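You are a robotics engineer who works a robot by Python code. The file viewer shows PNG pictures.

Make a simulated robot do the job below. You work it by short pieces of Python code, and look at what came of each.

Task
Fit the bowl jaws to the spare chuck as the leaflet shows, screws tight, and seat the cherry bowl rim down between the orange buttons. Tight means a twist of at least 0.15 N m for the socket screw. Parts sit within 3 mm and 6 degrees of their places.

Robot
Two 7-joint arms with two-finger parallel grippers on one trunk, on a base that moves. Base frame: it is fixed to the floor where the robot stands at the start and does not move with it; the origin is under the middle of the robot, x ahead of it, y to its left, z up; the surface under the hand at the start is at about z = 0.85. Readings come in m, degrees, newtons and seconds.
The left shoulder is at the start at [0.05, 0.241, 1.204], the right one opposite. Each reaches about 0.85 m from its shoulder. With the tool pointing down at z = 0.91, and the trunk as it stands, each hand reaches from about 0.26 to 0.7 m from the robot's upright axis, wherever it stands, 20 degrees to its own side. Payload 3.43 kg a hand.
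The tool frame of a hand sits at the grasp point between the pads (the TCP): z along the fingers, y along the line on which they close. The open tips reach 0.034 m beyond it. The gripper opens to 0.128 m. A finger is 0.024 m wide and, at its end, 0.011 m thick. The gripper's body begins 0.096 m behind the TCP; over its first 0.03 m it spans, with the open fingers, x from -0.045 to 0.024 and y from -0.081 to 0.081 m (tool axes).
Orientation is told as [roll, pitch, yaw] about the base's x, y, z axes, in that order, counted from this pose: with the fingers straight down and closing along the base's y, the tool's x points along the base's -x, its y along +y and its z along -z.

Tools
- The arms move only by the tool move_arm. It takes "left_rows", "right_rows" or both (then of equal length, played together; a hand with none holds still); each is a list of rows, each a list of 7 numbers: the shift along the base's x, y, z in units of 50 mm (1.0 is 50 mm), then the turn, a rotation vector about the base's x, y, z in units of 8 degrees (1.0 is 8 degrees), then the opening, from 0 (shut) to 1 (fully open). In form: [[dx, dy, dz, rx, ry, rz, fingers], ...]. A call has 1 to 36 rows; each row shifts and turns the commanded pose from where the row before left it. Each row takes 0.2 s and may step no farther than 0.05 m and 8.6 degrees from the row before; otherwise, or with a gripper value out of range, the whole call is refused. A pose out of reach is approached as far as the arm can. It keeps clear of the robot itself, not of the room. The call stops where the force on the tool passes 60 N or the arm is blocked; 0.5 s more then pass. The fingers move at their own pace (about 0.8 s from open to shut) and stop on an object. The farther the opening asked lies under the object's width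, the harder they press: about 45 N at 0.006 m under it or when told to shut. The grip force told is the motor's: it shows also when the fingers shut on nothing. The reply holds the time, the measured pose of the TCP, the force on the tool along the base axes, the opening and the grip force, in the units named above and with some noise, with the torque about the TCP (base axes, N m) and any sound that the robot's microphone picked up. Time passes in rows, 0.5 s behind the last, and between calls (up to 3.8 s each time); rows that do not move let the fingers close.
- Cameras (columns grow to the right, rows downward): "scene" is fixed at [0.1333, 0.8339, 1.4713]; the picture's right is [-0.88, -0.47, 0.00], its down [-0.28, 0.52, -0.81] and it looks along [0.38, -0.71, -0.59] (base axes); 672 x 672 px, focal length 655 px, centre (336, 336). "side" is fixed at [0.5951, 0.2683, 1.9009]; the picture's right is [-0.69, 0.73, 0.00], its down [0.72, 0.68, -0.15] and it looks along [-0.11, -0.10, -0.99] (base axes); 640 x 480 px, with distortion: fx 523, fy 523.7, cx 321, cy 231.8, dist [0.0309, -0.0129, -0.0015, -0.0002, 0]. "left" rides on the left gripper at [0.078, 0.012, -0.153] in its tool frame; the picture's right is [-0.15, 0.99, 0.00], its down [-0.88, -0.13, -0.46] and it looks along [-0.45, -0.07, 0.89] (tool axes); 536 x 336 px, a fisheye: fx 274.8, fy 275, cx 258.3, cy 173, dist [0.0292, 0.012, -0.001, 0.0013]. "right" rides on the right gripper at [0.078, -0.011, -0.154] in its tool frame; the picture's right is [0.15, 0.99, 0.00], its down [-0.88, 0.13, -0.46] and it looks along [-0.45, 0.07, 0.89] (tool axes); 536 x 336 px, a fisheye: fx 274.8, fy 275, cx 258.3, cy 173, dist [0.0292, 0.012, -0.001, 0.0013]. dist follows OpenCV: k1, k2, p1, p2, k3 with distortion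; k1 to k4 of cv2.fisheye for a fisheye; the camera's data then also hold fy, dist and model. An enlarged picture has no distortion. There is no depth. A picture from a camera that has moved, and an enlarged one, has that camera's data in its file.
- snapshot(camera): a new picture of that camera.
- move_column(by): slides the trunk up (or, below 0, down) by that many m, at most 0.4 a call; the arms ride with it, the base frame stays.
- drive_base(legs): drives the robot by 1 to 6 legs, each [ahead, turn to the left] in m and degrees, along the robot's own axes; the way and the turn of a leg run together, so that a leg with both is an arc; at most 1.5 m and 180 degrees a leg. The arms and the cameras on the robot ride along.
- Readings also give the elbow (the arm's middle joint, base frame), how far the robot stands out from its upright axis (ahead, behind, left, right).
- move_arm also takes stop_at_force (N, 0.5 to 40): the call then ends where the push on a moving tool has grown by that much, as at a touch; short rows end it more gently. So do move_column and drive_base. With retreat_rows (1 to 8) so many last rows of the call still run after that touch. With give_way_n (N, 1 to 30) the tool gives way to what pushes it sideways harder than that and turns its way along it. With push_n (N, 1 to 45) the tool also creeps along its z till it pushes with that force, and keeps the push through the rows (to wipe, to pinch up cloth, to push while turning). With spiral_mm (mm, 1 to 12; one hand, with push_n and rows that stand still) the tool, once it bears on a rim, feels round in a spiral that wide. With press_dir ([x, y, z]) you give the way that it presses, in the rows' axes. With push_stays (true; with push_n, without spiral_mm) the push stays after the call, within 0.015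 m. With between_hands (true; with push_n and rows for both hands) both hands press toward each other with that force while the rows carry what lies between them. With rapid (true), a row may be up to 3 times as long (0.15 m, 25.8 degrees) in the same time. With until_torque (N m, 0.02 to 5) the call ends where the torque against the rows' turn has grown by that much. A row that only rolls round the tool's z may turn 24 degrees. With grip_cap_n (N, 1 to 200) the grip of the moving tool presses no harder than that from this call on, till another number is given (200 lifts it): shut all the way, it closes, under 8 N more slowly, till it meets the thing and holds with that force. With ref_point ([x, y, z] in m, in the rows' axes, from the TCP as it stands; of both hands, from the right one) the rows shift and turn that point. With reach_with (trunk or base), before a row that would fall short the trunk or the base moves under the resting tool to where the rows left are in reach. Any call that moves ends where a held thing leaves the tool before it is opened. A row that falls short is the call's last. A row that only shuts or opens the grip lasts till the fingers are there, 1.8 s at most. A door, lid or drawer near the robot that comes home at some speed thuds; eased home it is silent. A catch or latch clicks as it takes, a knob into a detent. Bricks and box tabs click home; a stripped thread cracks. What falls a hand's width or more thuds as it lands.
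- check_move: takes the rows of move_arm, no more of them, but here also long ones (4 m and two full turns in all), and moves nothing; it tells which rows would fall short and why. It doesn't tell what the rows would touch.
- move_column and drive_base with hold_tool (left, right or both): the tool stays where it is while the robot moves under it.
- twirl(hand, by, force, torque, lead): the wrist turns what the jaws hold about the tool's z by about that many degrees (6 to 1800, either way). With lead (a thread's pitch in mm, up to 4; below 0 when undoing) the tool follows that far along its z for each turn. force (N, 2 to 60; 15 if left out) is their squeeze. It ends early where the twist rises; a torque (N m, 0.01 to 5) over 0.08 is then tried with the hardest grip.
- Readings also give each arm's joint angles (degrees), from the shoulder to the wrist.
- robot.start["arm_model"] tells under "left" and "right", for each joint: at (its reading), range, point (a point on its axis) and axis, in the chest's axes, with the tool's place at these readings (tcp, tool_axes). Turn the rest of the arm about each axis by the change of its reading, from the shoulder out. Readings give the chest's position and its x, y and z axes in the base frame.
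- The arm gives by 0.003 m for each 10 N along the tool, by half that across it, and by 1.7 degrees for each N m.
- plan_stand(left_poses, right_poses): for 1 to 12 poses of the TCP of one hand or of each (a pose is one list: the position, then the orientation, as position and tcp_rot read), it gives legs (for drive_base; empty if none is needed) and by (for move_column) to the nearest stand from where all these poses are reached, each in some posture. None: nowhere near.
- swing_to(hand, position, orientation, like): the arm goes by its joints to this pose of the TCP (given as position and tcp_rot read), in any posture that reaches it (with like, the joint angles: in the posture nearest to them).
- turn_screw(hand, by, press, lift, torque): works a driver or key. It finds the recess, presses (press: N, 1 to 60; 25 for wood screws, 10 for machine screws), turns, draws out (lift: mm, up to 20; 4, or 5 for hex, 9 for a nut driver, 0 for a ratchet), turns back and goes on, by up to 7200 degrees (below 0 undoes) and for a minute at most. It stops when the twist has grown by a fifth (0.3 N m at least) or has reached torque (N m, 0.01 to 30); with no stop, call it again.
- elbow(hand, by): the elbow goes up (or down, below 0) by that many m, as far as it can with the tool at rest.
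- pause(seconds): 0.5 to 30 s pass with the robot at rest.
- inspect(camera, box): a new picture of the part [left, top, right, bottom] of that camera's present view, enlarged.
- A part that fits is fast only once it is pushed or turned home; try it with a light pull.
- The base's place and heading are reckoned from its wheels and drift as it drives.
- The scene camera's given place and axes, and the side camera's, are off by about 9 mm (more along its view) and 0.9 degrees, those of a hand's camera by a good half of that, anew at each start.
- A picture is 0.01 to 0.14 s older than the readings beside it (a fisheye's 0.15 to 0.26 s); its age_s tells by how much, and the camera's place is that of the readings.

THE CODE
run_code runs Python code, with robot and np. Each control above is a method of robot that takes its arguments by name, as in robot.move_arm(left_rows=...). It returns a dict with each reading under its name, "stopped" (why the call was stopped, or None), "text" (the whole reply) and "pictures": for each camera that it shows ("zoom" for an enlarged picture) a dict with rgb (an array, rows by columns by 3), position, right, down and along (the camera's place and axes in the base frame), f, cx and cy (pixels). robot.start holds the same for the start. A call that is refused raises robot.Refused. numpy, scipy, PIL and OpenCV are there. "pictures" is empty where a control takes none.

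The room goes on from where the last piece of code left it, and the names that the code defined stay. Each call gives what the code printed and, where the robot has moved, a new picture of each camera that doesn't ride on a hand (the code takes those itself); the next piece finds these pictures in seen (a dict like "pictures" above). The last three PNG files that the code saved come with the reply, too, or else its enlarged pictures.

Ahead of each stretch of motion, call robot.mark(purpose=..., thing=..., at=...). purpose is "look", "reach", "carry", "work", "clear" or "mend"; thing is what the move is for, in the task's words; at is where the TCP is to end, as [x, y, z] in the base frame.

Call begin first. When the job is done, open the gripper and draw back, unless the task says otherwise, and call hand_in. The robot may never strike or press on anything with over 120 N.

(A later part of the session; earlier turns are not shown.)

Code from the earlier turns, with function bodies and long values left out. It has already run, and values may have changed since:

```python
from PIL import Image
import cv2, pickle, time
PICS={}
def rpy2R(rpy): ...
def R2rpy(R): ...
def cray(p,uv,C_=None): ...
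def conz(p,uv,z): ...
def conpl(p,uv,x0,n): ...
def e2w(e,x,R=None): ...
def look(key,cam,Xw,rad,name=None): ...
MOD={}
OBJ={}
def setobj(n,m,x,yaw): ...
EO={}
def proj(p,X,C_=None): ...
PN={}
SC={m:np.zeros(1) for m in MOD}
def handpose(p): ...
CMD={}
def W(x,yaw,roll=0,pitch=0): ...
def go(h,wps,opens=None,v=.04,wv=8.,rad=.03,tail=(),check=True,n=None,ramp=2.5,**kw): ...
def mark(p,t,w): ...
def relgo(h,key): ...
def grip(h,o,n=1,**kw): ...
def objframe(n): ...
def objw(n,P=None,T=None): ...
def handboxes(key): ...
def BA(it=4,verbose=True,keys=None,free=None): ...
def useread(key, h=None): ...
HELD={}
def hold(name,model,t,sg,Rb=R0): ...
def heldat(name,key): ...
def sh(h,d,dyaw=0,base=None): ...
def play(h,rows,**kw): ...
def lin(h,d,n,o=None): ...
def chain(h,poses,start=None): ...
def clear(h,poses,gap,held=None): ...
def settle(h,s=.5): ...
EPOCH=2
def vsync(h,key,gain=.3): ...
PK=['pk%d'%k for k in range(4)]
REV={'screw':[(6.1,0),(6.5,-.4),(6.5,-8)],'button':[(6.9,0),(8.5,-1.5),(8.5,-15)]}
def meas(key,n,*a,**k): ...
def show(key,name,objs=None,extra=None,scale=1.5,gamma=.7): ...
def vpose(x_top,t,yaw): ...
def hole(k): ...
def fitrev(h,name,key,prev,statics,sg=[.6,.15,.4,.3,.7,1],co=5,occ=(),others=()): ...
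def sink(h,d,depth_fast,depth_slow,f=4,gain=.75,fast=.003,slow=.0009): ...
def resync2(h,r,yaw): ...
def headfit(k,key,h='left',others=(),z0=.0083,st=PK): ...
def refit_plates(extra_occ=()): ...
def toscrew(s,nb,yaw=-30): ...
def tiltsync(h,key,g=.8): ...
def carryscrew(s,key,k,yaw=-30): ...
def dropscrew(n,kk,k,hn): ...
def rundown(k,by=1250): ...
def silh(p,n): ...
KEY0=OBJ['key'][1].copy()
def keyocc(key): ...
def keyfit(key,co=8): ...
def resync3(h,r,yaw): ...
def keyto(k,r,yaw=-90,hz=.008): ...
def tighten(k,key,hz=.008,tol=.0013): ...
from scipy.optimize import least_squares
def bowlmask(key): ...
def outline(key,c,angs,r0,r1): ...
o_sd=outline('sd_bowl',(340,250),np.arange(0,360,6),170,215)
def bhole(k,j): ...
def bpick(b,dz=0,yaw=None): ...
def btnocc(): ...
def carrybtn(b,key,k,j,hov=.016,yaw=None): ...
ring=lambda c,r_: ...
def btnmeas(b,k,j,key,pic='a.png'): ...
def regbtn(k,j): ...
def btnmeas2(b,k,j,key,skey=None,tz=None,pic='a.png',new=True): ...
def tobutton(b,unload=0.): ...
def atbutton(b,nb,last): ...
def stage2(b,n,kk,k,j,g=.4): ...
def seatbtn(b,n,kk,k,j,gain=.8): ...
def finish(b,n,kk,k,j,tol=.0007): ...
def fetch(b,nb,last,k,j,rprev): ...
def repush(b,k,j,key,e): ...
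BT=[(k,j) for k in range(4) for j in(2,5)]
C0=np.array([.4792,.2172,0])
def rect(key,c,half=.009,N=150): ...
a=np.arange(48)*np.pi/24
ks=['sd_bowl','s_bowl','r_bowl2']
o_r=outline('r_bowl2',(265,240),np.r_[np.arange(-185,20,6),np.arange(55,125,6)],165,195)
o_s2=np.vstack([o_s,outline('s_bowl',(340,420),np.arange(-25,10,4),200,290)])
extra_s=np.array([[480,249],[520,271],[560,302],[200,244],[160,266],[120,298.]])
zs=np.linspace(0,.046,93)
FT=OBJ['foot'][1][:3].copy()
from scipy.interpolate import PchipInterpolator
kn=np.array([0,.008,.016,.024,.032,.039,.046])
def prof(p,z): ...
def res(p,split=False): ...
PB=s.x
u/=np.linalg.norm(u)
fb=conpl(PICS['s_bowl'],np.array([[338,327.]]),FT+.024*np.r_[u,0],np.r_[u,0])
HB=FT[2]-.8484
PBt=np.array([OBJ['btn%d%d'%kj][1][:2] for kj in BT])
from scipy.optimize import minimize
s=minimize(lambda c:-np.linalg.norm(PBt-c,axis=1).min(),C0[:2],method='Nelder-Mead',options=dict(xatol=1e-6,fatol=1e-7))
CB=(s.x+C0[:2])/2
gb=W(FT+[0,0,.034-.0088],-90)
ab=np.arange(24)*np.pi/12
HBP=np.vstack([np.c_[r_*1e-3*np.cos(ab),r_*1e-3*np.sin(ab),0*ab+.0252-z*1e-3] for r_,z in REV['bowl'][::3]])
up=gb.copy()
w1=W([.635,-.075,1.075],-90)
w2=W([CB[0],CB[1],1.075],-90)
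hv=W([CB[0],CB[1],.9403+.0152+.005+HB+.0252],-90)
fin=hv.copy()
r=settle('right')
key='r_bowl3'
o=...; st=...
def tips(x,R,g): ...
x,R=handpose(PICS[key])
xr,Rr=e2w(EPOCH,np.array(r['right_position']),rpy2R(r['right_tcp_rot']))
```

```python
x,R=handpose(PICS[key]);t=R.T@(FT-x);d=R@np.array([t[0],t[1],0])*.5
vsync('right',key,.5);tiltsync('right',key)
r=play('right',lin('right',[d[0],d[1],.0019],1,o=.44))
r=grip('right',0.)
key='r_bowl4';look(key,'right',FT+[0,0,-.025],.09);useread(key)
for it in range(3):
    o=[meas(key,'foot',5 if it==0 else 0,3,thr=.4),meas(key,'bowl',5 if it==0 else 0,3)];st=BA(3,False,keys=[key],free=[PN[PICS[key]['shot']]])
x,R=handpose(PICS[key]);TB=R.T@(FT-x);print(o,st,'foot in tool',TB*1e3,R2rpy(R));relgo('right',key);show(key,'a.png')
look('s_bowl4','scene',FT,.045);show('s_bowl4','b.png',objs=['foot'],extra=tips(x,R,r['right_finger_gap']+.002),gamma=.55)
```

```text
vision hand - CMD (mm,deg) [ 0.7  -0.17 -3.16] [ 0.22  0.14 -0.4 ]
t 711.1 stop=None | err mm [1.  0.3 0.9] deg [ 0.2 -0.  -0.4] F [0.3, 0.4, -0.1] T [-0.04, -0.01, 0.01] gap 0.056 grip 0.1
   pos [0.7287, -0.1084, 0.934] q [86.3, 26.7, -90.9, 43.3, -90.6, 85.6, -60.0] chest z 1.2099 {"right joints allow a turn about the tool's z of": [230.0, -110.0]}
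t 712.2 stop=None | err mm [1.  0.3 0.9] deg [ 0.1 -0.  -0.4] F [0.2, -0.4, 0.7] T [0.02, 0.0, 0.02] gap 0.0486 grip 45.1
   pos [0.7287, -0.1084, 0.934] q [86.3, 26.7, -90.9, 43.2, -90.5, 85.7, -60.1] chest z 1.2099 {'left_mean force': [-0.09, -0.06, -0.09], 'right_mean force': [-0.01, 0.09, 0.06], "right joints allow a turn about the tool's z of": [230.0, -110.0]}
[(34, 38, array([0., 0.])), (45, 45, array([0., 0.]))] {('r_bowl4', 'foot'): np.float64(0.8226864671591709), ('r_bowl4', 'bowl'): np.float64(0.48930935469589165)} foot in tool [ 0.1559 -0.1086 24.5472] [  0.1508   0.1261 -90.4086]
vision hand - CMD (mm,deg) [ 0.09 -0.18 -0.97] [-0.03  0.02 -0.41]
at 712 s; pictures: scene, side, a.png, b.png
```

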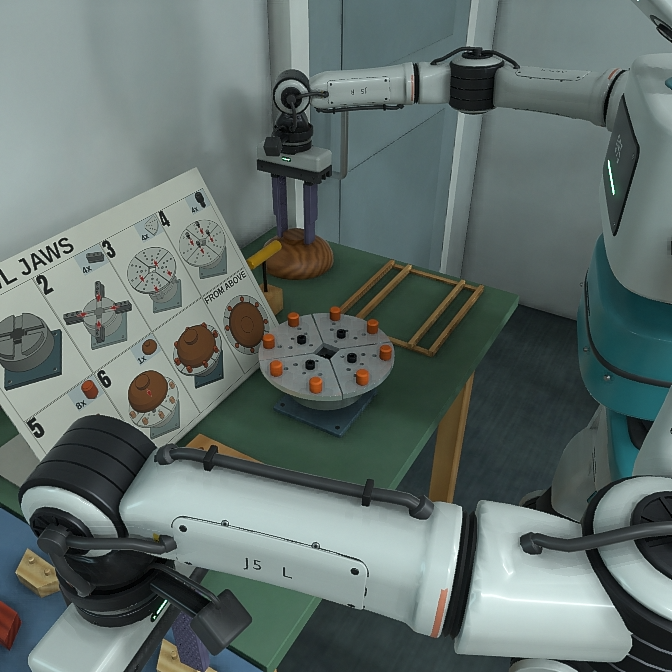

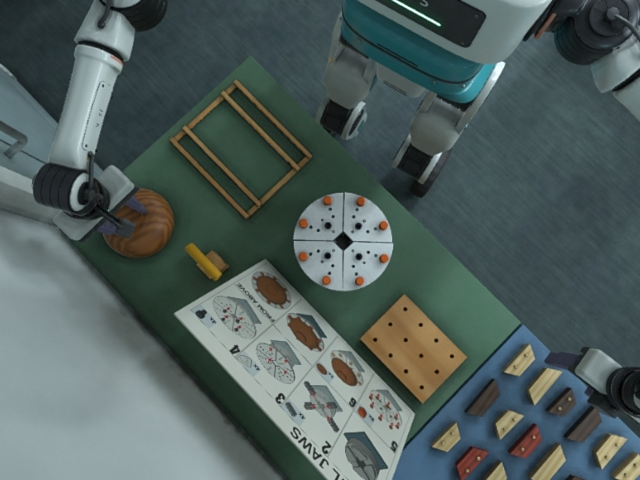

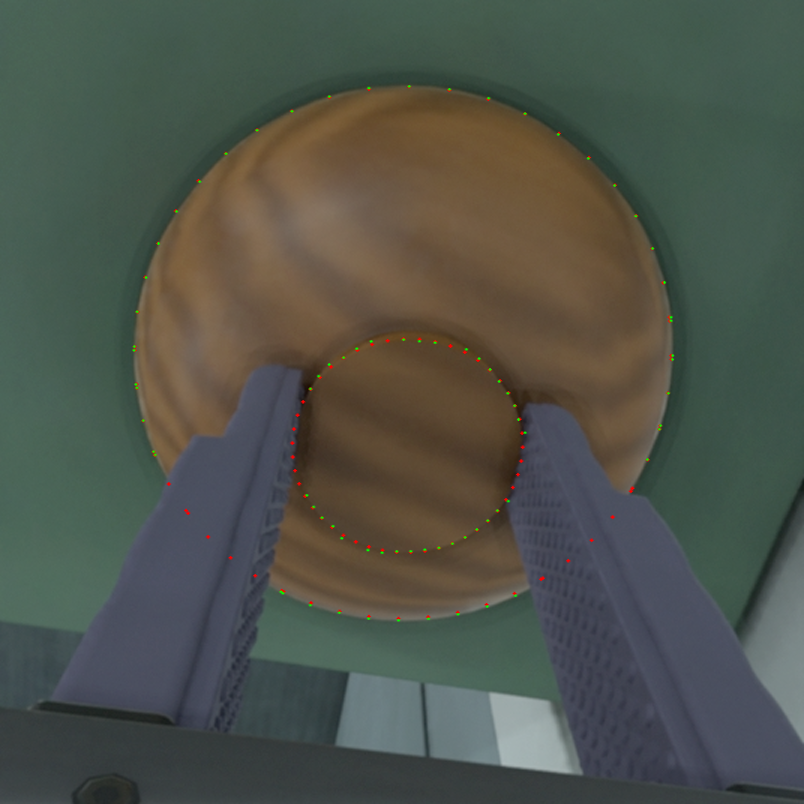

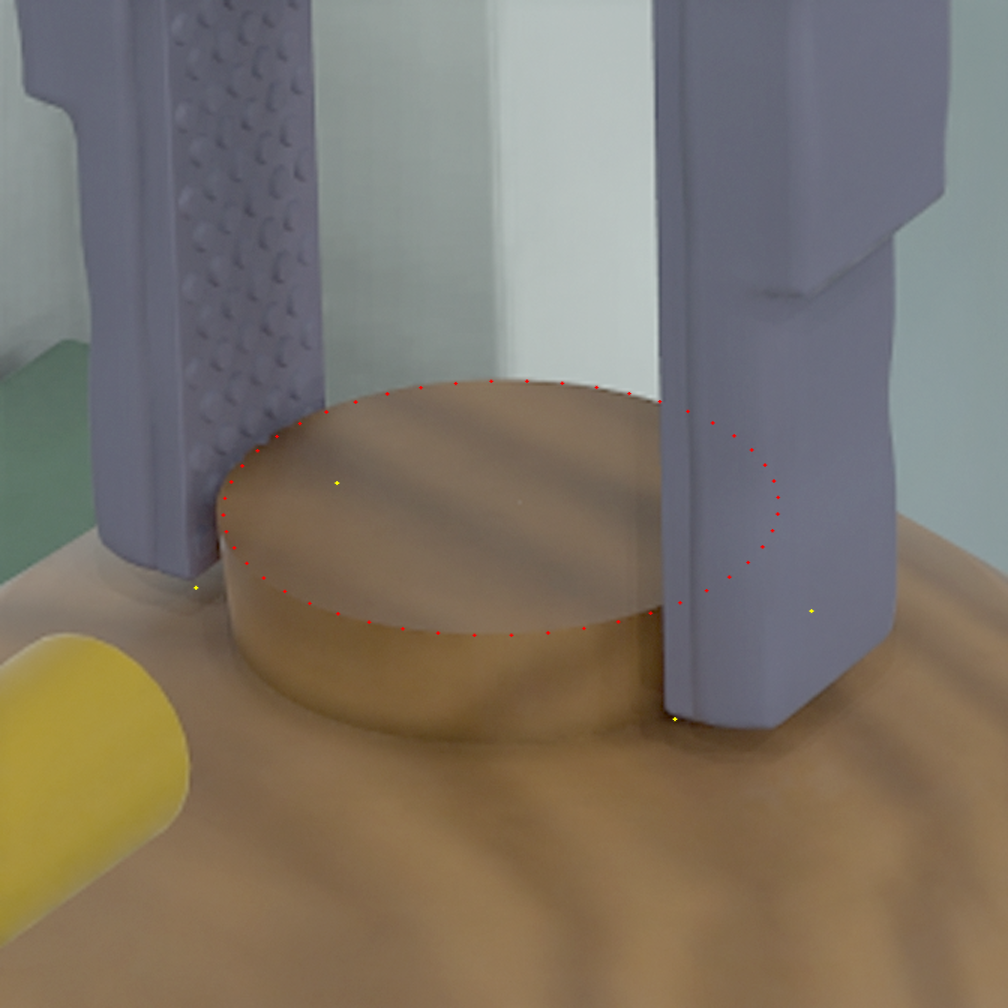

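```python
TB[2]=.0254
up=sh('right',[0,0,.055]);w1=W([.63,-.08,1.075],-90);w2=W([CB[0],CB[1],1.072],-90);hv=W([CB[0],CB[1],.9403+.0152+.0055+HB+TB[2]],-90);fin=hv.copy();fin[2]-=.0207
print(clear('right',[up,w1,w2,hv],.05,held=HBP))
mark('carry','cherry bowl',fin)
r=go('right',[up,w1,w2,hv],0.,v=.028,rad=[.025,.06,.018]);r=settle('right')
key='r_bw5';look(key,'right',np.r_[CB,.955],.11,'a.png')
look('s_bw5','scene',np.r_[CB,.965],.105,'b.png')
```

```text
{'leaf': (61.7, 'held'), 'wall': (51.2, 'held'), 'key': (29.3, 'held'), 'bowl': (-2.3, 'held')}
t 717.1 stop=None | err mm [-1.1  1.3  1.4] deg [ 0.3  0.1 -0.4] F [-0.1, 0.7, -1.0] T [0.01, 0.0, 0.02] gap 0.0486 grip 44.8
   pos [0.4759, 0.2217, 1.047] q [97.6, -4.2, -86.6, 68.9, -84.2, 95.3, -3.1] chest z 1.2099 {"right joints allow a turn about the tool's z of": [180.0, -160.0]}
t 717.6 stop=None | err mm [-0.8  1.   1.3] deg [ 0.3  0.1 -0.4] F [0.1, -0.6, -0.8] T [0.01, -0.01, -0.03] gap 0.0486 grip 44.8
   pos [0.4762, 0.2214, 1.0469] q [97.6, -4.2, -86.6, 68.9, -84.2, 95.3, -3.1] chest z 1.2099 {'left_mean force': [-0.21, -0.52, 0.08], 'right_mean force': [0.19, -0.09, -1.16]}
at 718 s; pictures: scene, side, a.png, b.png
```

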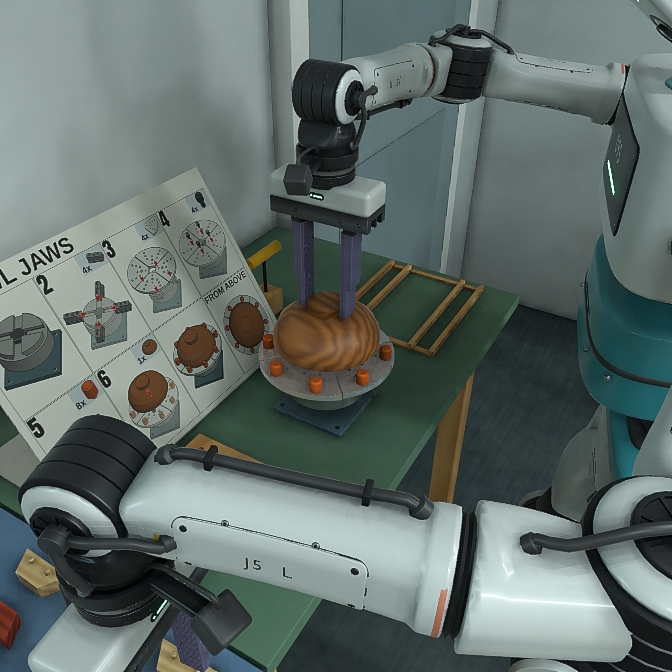

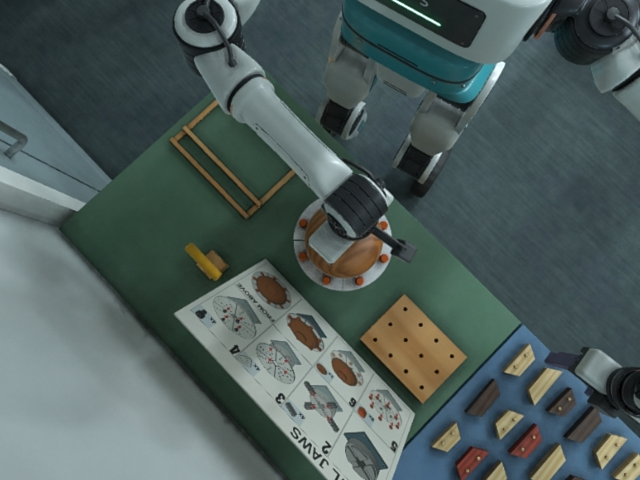

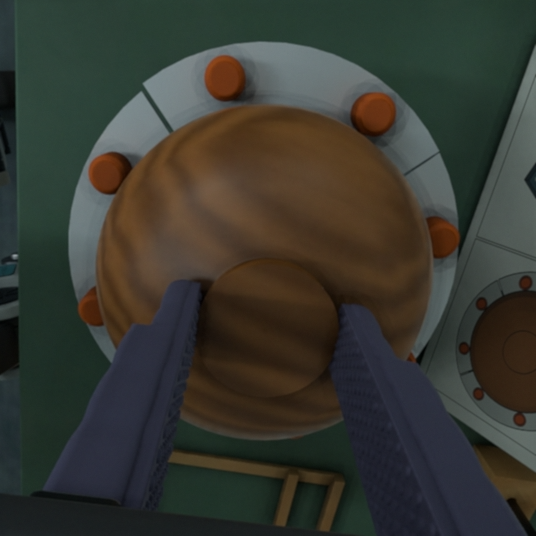

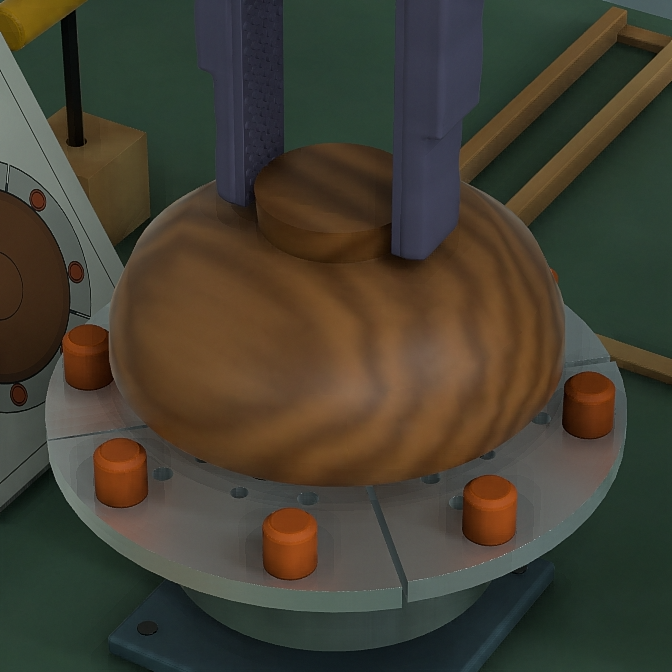

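```python
def dropin(key,n,poly,m_=3):
    if (key,n) not in EO:return
    P,m,nr=EO[key,n];h=cv2.convexHull(poly.astype(np.float32))
    ok=np.array([cv2.pointPolygonTest(h,(float(u),float(v)),True)<-m_ for u,v in m],bool)
    EO[key,n]=(P[ok],m[ok],nr[ok])
def bowlfit(tag,t0,side=True):
    key='r_bw'+tag;sk='s_bw'+tag;dk='d_bw'+tag
    look(key,'right',np.r_[CB,.955],.11);look(sk,'scene',np.r_[CB,.965],.105);look(dk,'side',np.r_[CB,.96],.1)
    useread(key);hn='hbowl'+tag;hold(hn,'bowl',t0,[.8,.5,.8,.4,1.,.1]);nb=heldat(hn,key)
    nf='hfoot'+tag;OBJ[nf]=['foot',HELD[hn][1],key,HELD[hn][2]]
    x,R=handpose(PICS[key])
    for it in range(4):
        hb=handboxes(key);big=[(x,R,np.array([0,0,-.2]),np.array([.06,.09,.11])),(x,R,np.array([.08,0,-.17]),np.array([.05,.035,.05])),(x,R,np.array([-.2,.05,-.27]),np.array([.22,.12,.06]))]
        c=6 if it==0 else 0
        meas(key,nb,c,3);meas(sk,nb,c,3,occ=hb);meas(sk,nf,c,3,occ=hb,thr=.4);meas(dk,nb,c,3,occ=hb+big)
        poly=proj(PICS[key],objw(nb,silh(PICS[key],nb)[0])[0])[0]
        for s_ in ['btn%d%d'%kj for kj in BT]+list(PK):
            meas(key,s_,c,3,occ=[b for b in btnocc()] if s_ in PK else []);dropin(key,s_,poly)
        st=BA(3,False,keys=[key,sk,dk],free=[HELD[hn][1],PN[PICS[key]['shot']]])
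    print({k:float(round(v,2)) for k,v in st.items()})
    xb,Rb=objframe(nb);rim=xb+Rb@[0,0,-HB]
    print('held',(HELD[hn][1]*[1e3,1e3,1e3,57.3,57.3,57.3]).round(2),'rim centre - CB',((rim-np.r_[CB,.9403])*1e3).round(2),'axis',np.degrees(Rb[:2,2]).round(2),'gaps',((np.linalg.norm(PBt-rim[:2],axis=1)-.078)*1e3).round(1))
    show(key,'a.png');show(sk,'b.png');show(dk,'c.png');relgo('right',key)
    return key,rim,Rb,HELD[hn][1][:3].copy()
key,rim,Rb,tb=bowlfit('6',TB)
```

```text
{('r_bw6', 'hbowl6@r_bw6'): 0.73, ('s_bw6', 'hbowl6@r_bw6'): 0.59, ('s_bw6', 'hfoot6'): 0.32, ('r_bw6', 'btn05'): 0.5, ('r_bw6', 'btn12'): 0.26, ('r_bw6', 'btn15'): 0.49, ('r_bw6', 'btn22'): 0.5, ('r_bw6', 'btn25'): 0.25, ('r_bw6', 'pk0'): 0.03, ('r_bw6', 'pk1'): 0.25, ('r_bw6', 'pk2'): 0.25}
held [-0.06 -0.05 25.42  0.19 -0.3   0.  ] rim centre - CB [-0.7   0.15 20.93] axis [0.02 0.17] gaps [2.4 2.3 2.4 3.  0.7 1.4 2.  2.9]
vision hand - CMD (mm,deg) [-0.7   0.33  0.25] [ 0.17  0.13 -0.41]
at 718 s; pictures: a.png, b.png, c.png
```

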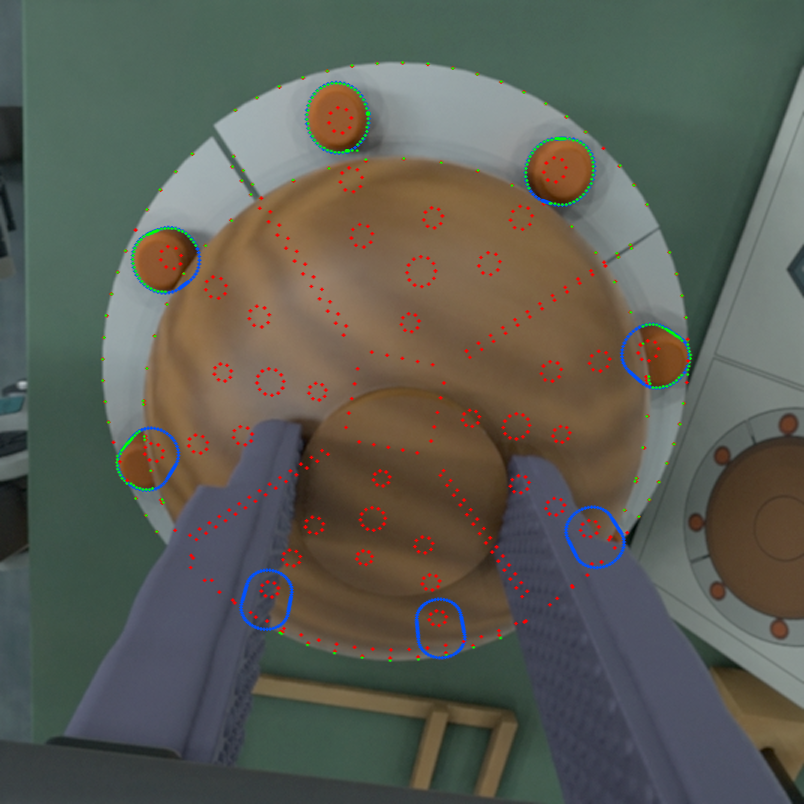

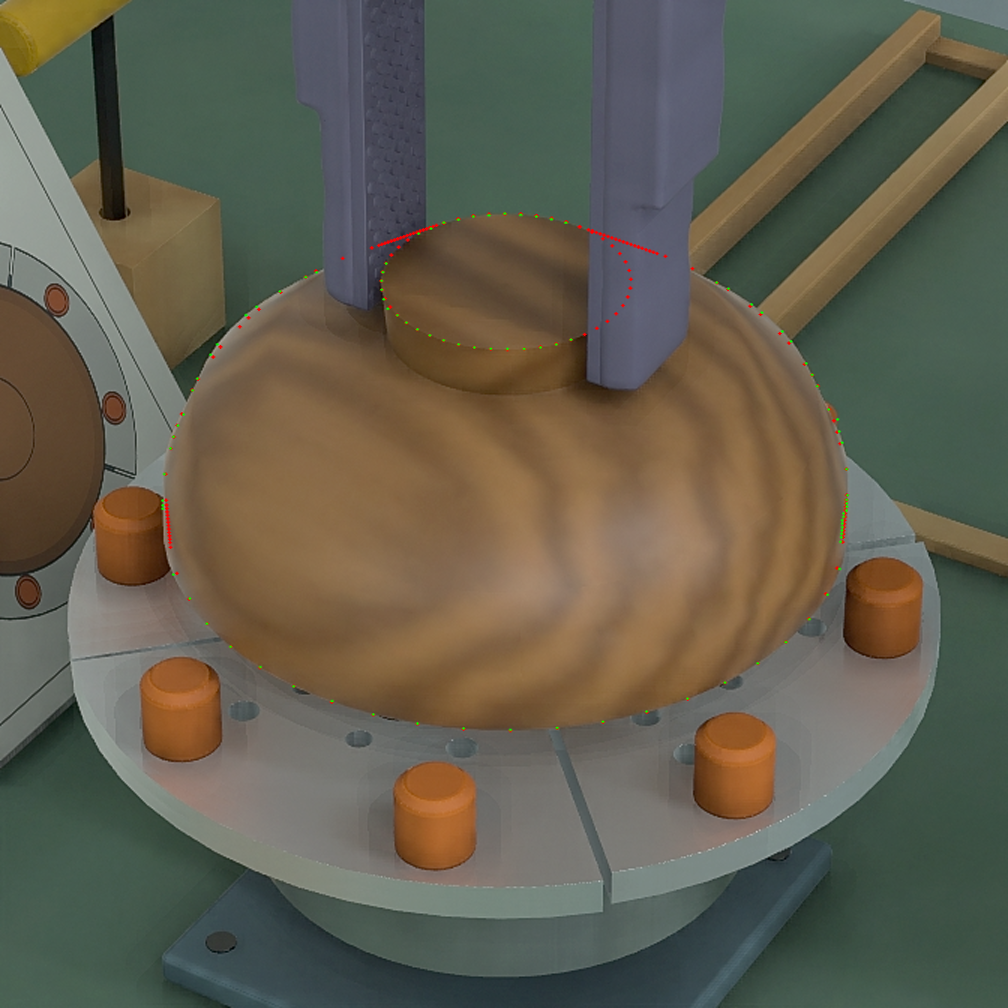

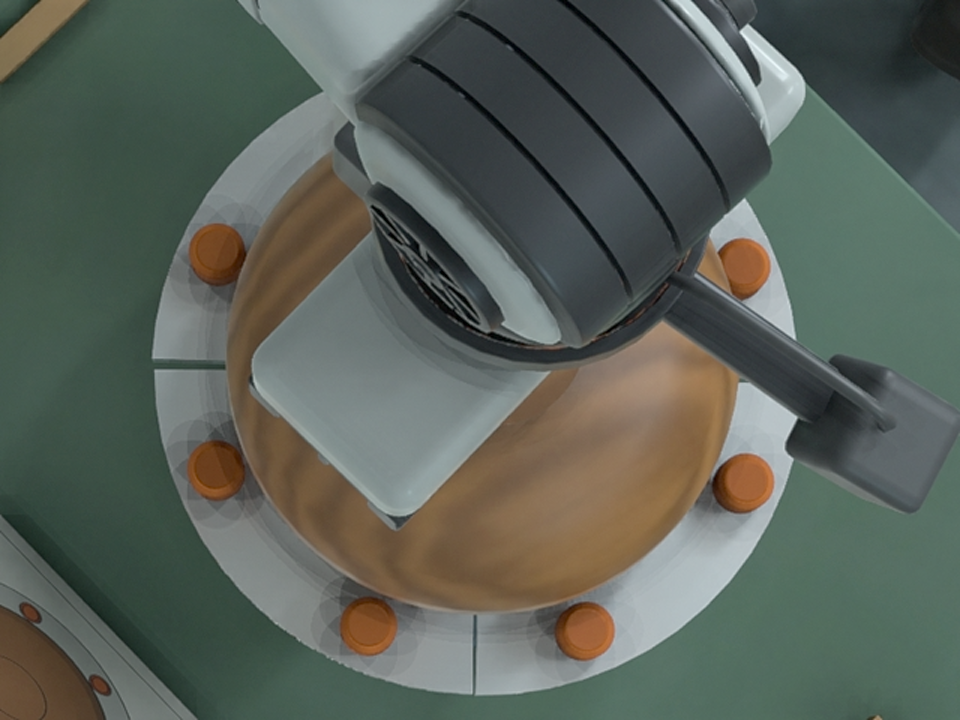

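```python
d=np.r_[CB,.9403]-rim
rows=lin('right',[.75*d[0],.75*d[1],-.0015],1)+lin('right',[0,0,-.0075],4)+lin('right',[0,0,d[2]+.009+.002],4)+lin('right',[0,0,-.005],4)+lin('right',[0,0,0],2)
r=play('right',rows,stop_at_force=5)
key,rim,Rb,tb=bowlfit('7',tb)
```

```text
t 720.8 stop=stopped in row 14 (right hand): the force on the tool changed by as much as was asked; the commanded pose now lies on the row's line, as far along as the tool got | err mm [-1.5  1.3  4.5] deg [ 0.3  0.1 -0.4] F [0.1, 0.6, 0.1] T [0.02, -0.02, 0.03] gap 0.0486 grip 45.2
   pos [0.476, 0.2216, 1.0261] q [95.7, -3.9, -87.9, 69.7, -85.4, 93.5, -2.9] chest z 1.2099 {"right joints allow a turn about the tool's z of": [170.0, -170.0], 'stopped in row 14 (right hand)': "the force on the tool changed by as much as was asked; the commanded pose now lies on the row's line, as far along as the tool got"}
{('r_bw7', 'hbowl7@r_bw7'): 0.64, ('s_bw7', 'hbowl7@r_bw7'): 0.67, ('s_bw7', 'hfoot7'): 0.23, ('r_bw7', 'btn05'): 0.25, ('r_bw7', 'btn12'): 0.26, ('r_bw7', 'btn15'): 0.26, ('r_bw7', 'btn22'): 0.49, ('r_bw7', 'btn25'): 0.5, ('r_bw7', 'btn32'): 0.5, ('r_bw7', 'btn35'): 0.25, ('r_bw7', 'pk0'): 0.01, ('r_bw7', 'pk1'): 0.25, ('r_bw7', 'pk2'): 0.23, ('r_bw7', 'pk3'): 0.25}
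held [ 0.   -0.19 25.4   0.12 -0.28  0.  ] rim centre - CB [-0.31  0.13  0.41] axis [-0.01  0.15] gaps [2.  2.  2.2 3.2 1.1 1.8 2.1 2.8]
vision hand - CMD (mm,deg) [ 0.77 -1.01 -0.82] [ 0.13  0.13 -0.35]
at 721 s; pictures: scene, side, a.png, b.png, c.png
```

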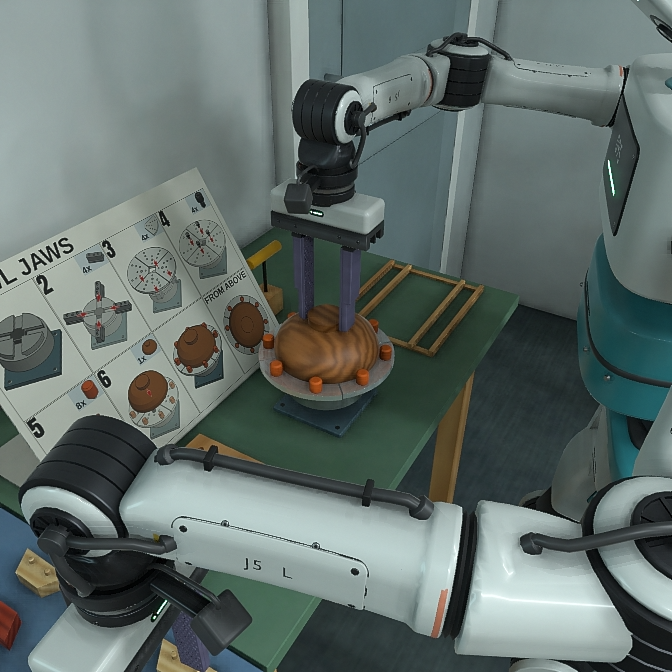

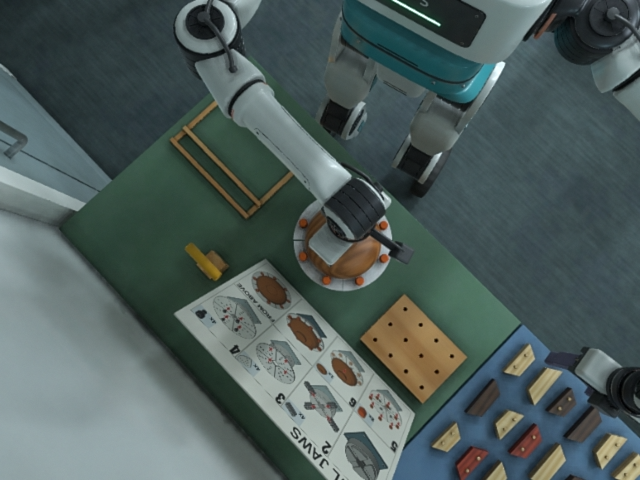

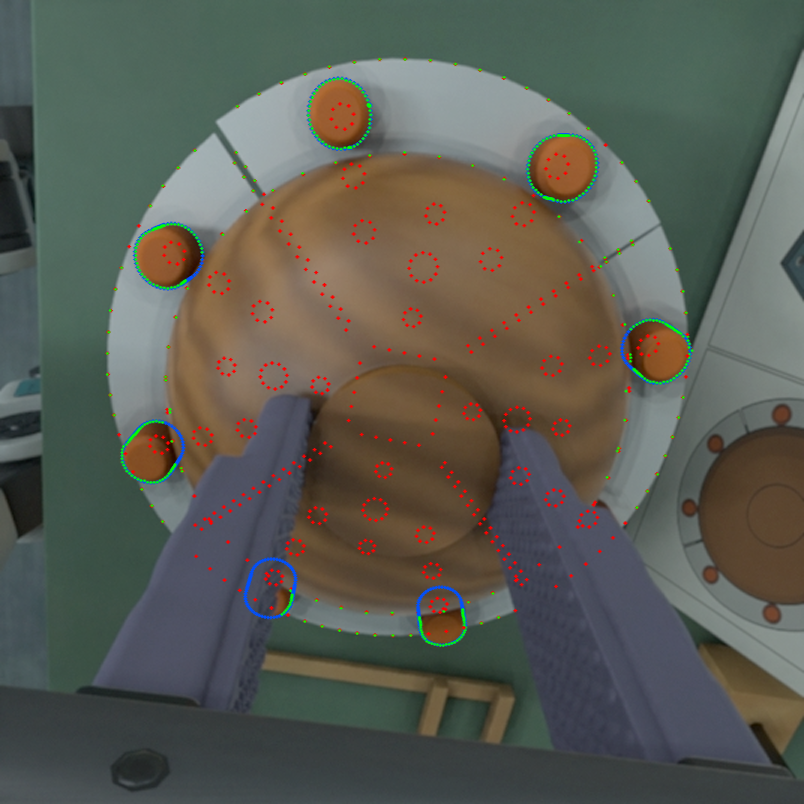

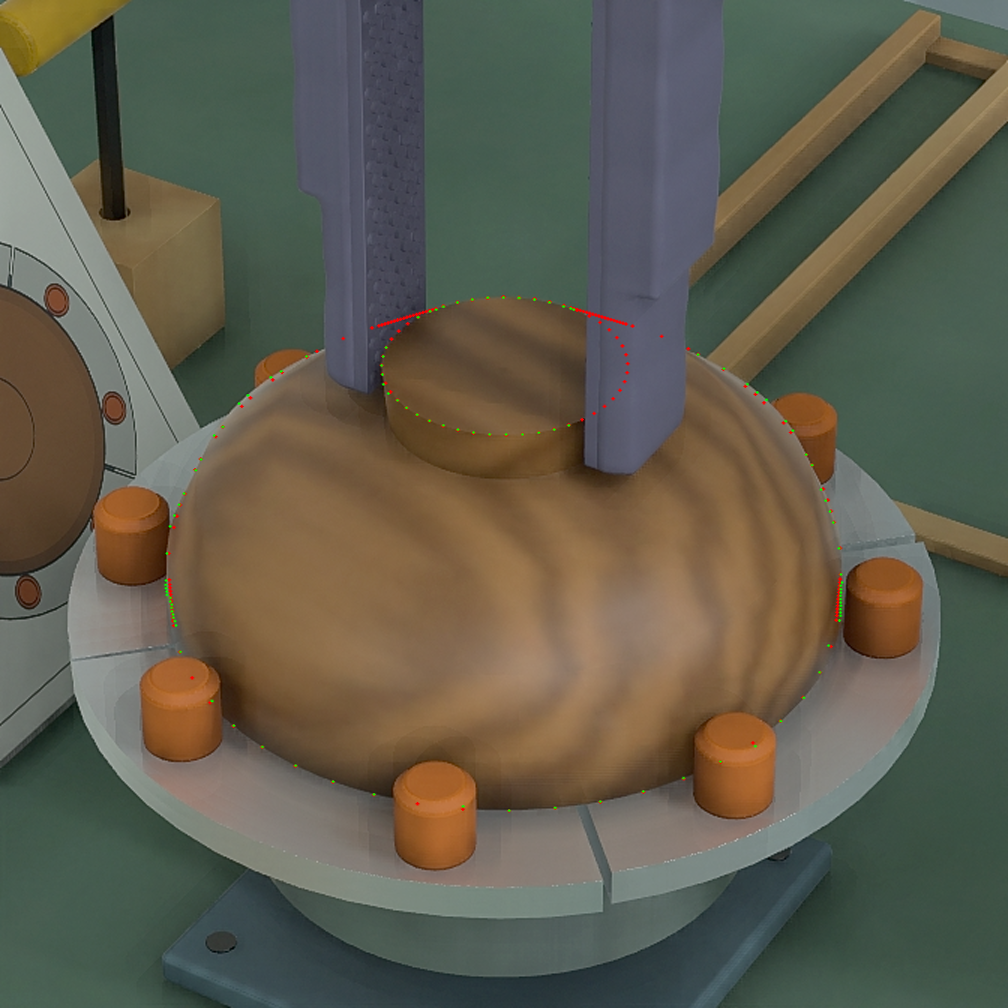

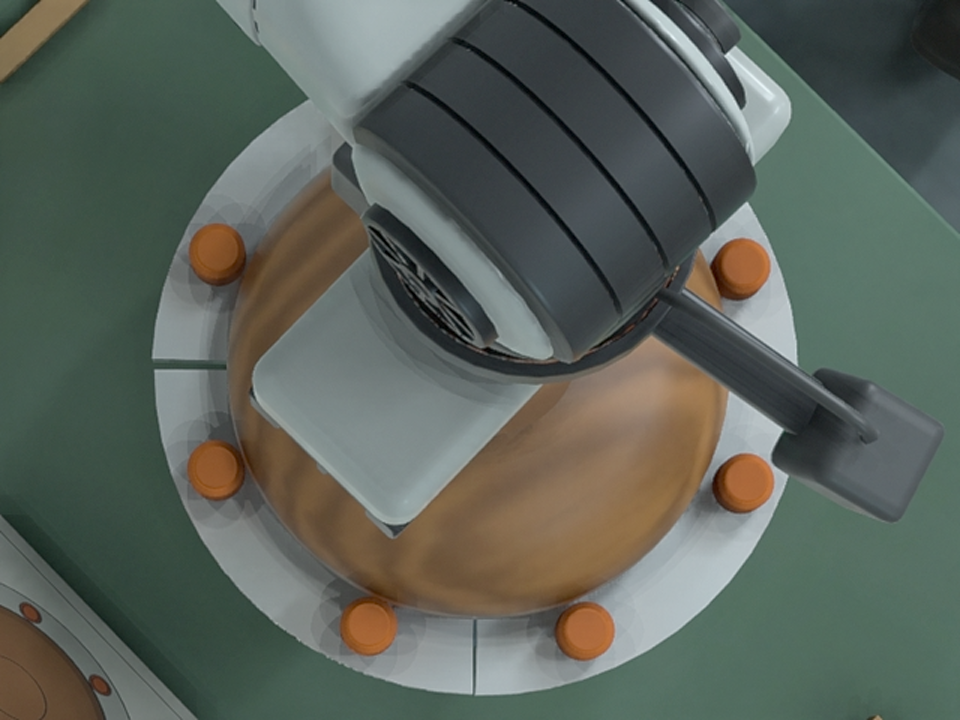

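```python
restR=W([.44,-.10,1.07],-70);up=sh('right',[0,0,.055])
print(clear('right',[up,restR],.09));chain('right',[up,restR])
mark('clear','cherry bowl',restR)
r=grip('right',.52)
r=go('right',[up,restR],[.6,.8],v=.038,rad=.022);r=settle('right')
look('f_side','side',np.r_[CB,.96],.1);look('f_scene','scene',np.r_[CB,.955],.11)
setobj('footF','foot',np.r_[CB,.9403+HB],0);OBJ['bowlF']=['bowl',OBJ['footF'][1]]
for kj in BT:OBJ['fb%d%d'%kj]=['button',OBJ['btn%d%d'%kj][1].copy()]
for it in range(4):
    c=5 if it==0 else 0
    for k_ in('f_side','f_scene'):
        meas(k_,'footF',c,3,thr=.4);meas(k_,'bowlF',c,3,occ=btnocc())
        poly=proj(PICS[k_],objw('bowlF',silh(PICS[k_],'bowlF')[0])[0])[0]
        for kj in BT:meas(k_,'fb%d%d'%kj,0,3);dropin(k_,'fb%d%d'%kj,poly)
    st=BA(3,False,keys=['f_side','f_scene'],free=[OBJ['footF'][1]]+[OBJ['fb%d%d'%kj][1] for kj in BT])
print('foot top vs nominal',((OBJ['footF'][1][:3]-np.r_[C0[:2],.9403+HB])*1e3).round(2))
for kj in BT:print(kj,((OBJ['fb%d%d'%kj][1][:3]-OBJ['btn%d%d'%kj][1][:3])*1e3).round(2))
show('f_side','a.png');show('f_scene','b.png')
look('f_key','scene',KEY0[:3]+[0,0,-.03],.085);show('f_key','c.png',objs=['key','blk'])
```

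```text
{'leaf': (154.1, 'fing'), 'wall': (320.4, 'body'), 'key': (165.0, 'fing'), 'bowl': (154.4, 'fing')}
2 every row is in reach
t 721.3 stop=None | err mm [-0.1  0.   0. ] deg [ 0.3  0.1 -0.4] F [0.1, 0.1, 0.7] T [0.01, -0.01, 0.01] gap 0.0665 grip 0.1
   pos [0.4759, 0.2216, 1.0261] q [95.7, -3.9, -87.9, 69.7, -85.5, 93.5, -2.9] chest z 1.2099 {'left_mean force': [0.39, -0.09, 0.01], 'right_mean force': [0.25, -0.01, -0.14], "right joints allow a turn about the tool's z of": [170.0, -170.0]}
t 724.1 stop=None | err mm [ 2.  -1.7  0.4] deg [ 0.2  0.2 -0.5] F [-0.3, -0.2, -0.1] T [0.01, 0.02, 0.04] gap 0.1026 grip 0.0
   pos [0.442, -0.0982, 1.0704] q [95.5, 56.5, -76.3, 125.2, -76.8, 102.8, -26.0] chest z 1.2099 {"right joints allow a turn about the tool's z of": [200.0, -140.0]}
t 724.6 stop=None | err mm [ 2.1 -1.5  0.4] deg [ 0.1  0.  -0.6] F [-0.5, 0.4, 0.9] T [-0.01, -0.03, -0.04] gap 0.1026 grip 0.0
   pos [0.4421, -0.098, 1.0704] q [95.5, 56.4, -76.3, 125.1, -76.8, 102.9, -25.9] chest z 1.2099 {'left_mean force': [0.12, 0.24, -0.17], 'right_mean force': [-0.15, -0.17, -0.15]}
foot top vs nominal [-0.09 -0.81 -0.07]
(0, 2) [-0.07  0.02  0.35]
(0, 5) [-0.   -0.03  0.01]
(1, 2) [ 0.03  0.   -0.18]
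(1, 5) [-0.02  0.01 -0.28]
(2, 2) [ 0.01  0.   -0.32]
(2, 5) [-0.02 -0.01 -0.02]
(3, 2) [0.03 0.02 0.41]
(3, 5) [ -1.21  -1.69 -12.93]
at 725 s; pictures: scene, side, a.png, b.png, c.png
```

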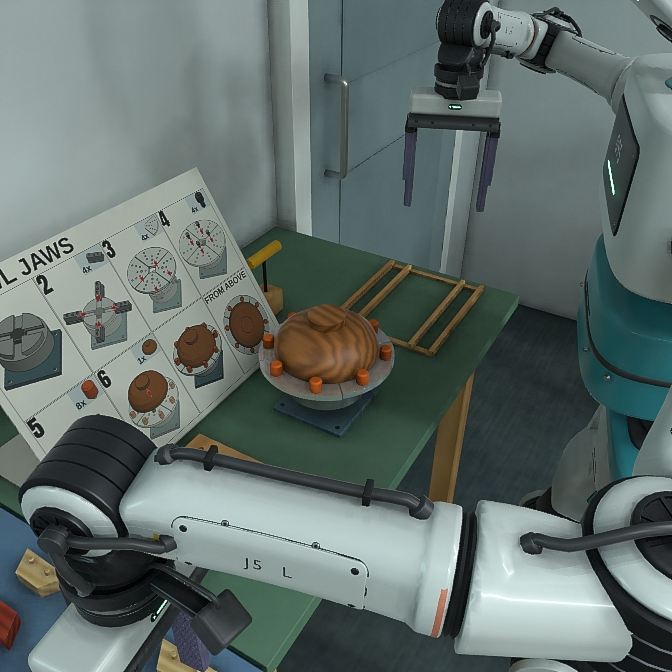

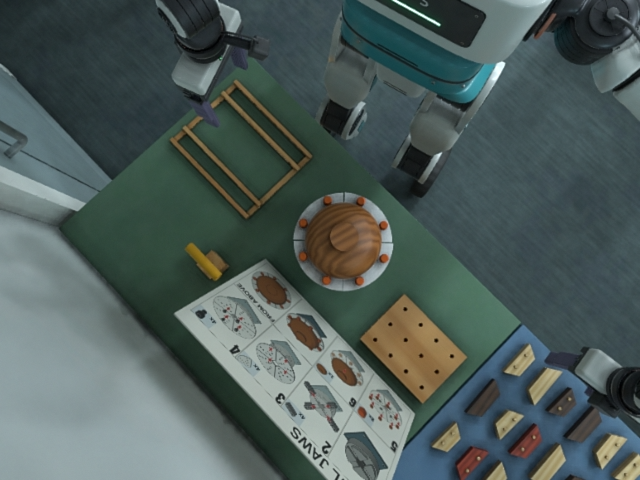

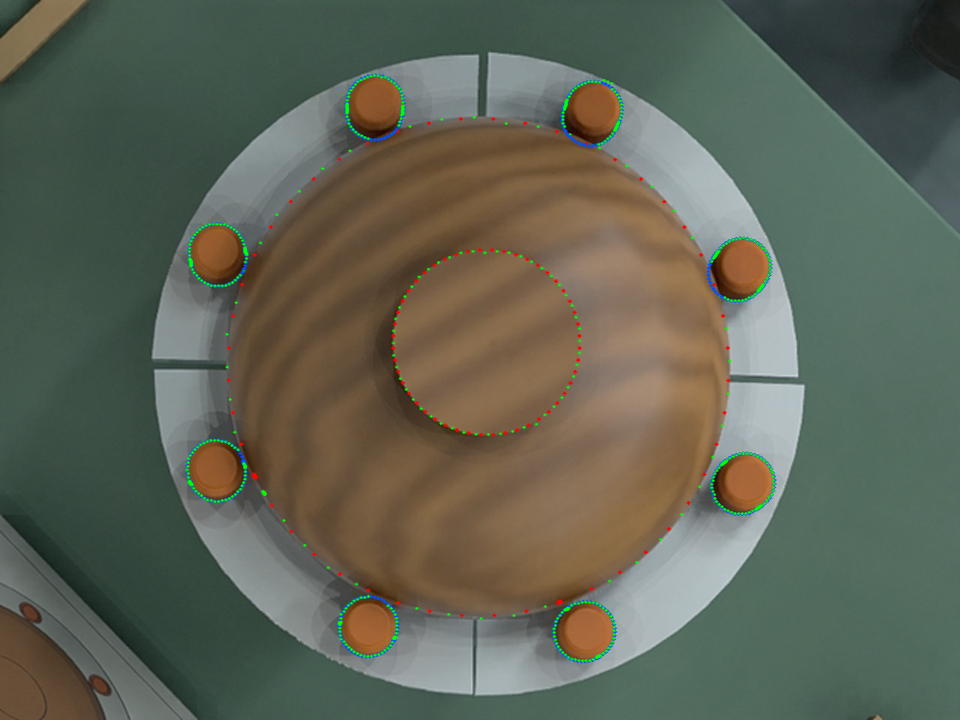

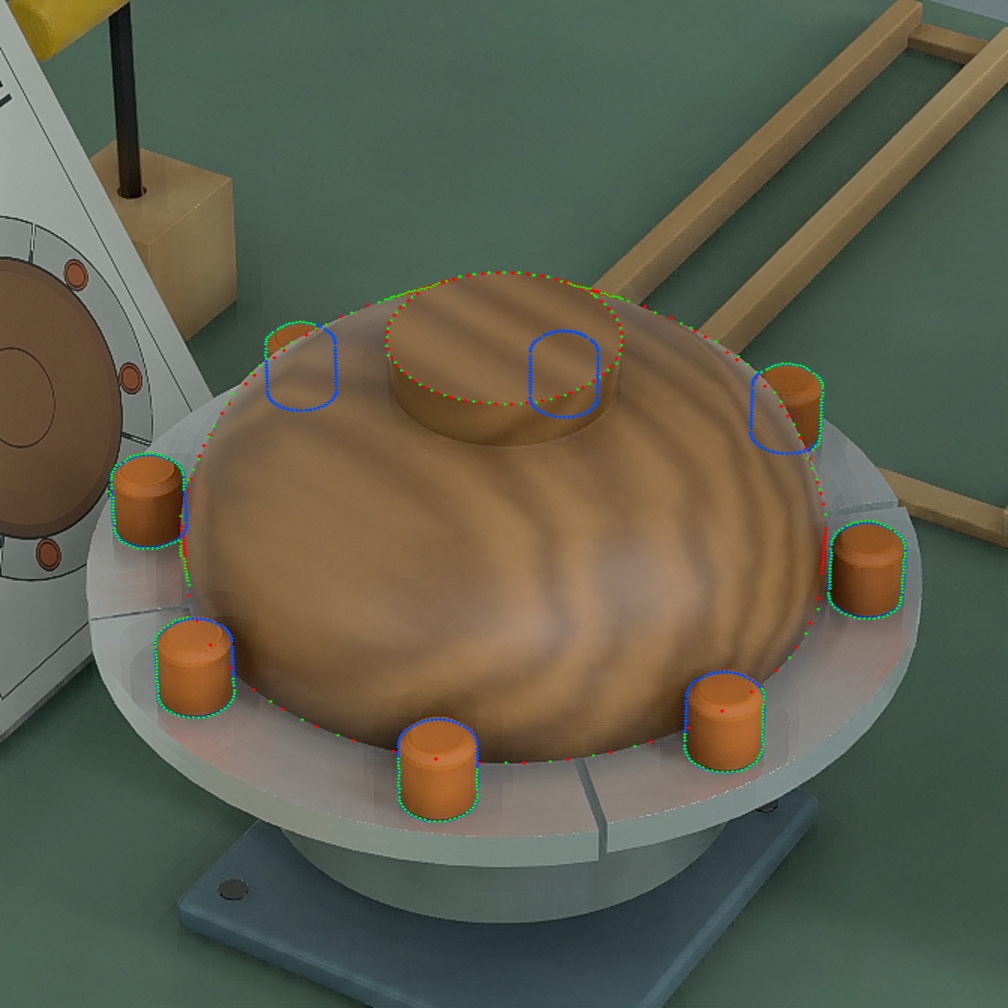

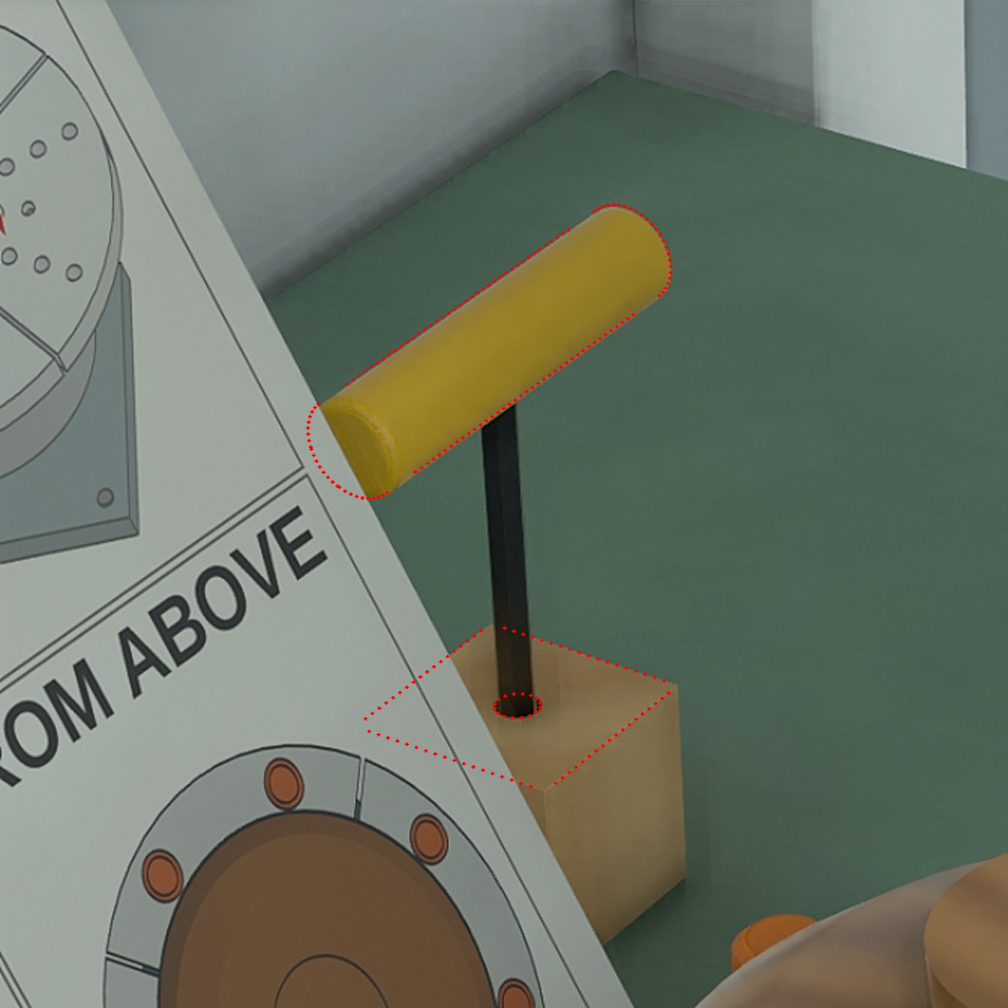

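```python
OBJ['fb35'][1][:]=OBJ['btn35'][1];meas('f_side','fb35',0,3)
P,m,nr=EO['f_side','fb35'];res_=((proj(PICS['f_side'],objw('fb35',P)[0])[0]-m)*nr).sum(1);print('button 3/5 residual px',np.median(np.abs(res_)),len(P))
s0=robot.start['pictures']['side']['rgb'];s1=seen['side']['rgb']
Image.fromarray(np.hstack([s0,s1])).save('a.png')
c0=robot.start['pictures']['scene']['rgb'];c1=seen['scene']['rgb']
Image.fromarray(np.hstack([c0,c1])).save('b.png')
```

```text
button 3/5 residual px 0.25000000000000094 76
at 725 s; pictures: a.png, b.png
```

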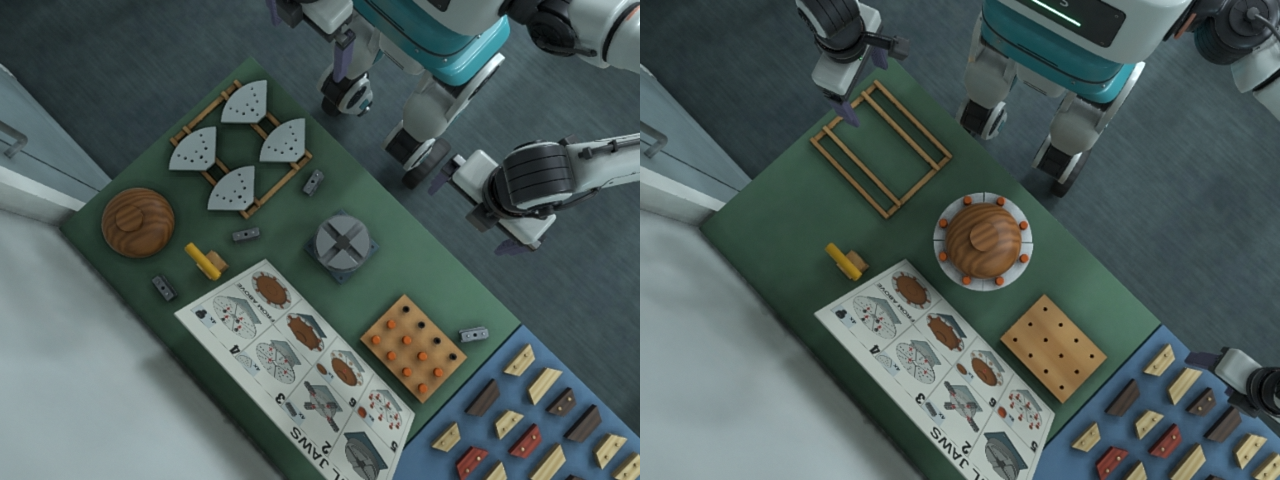

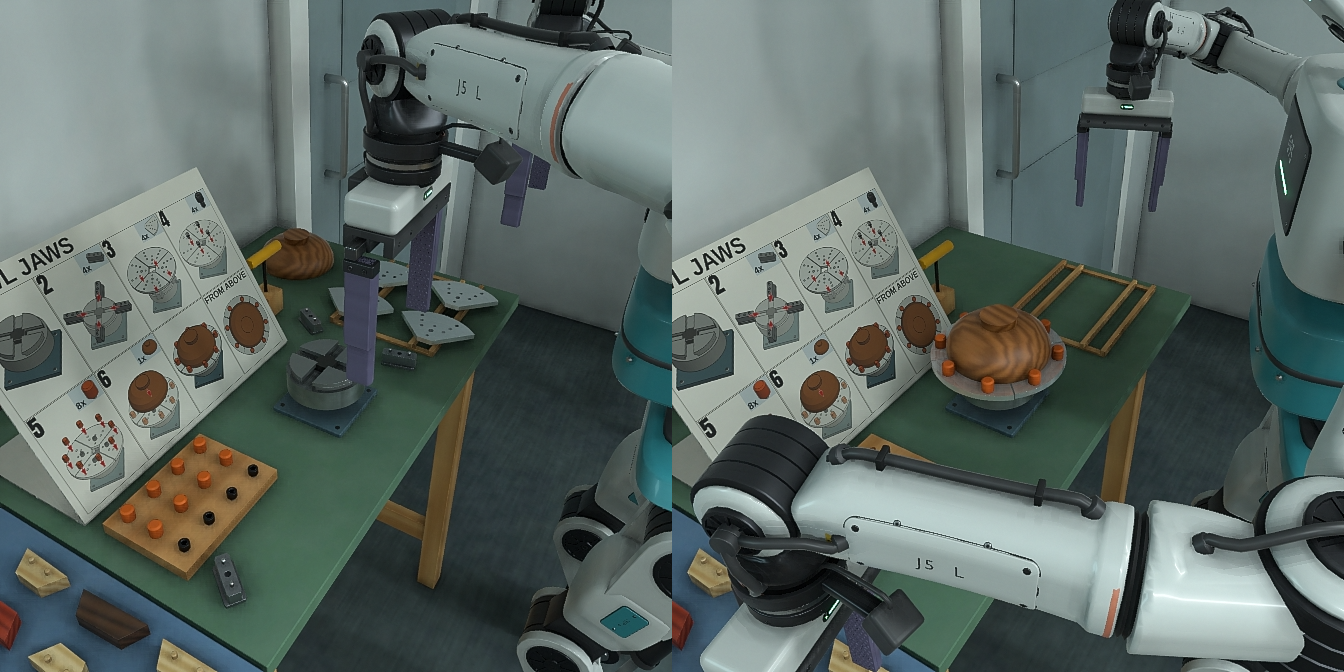

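Request:
hand_in()

```text
Handed in.
```

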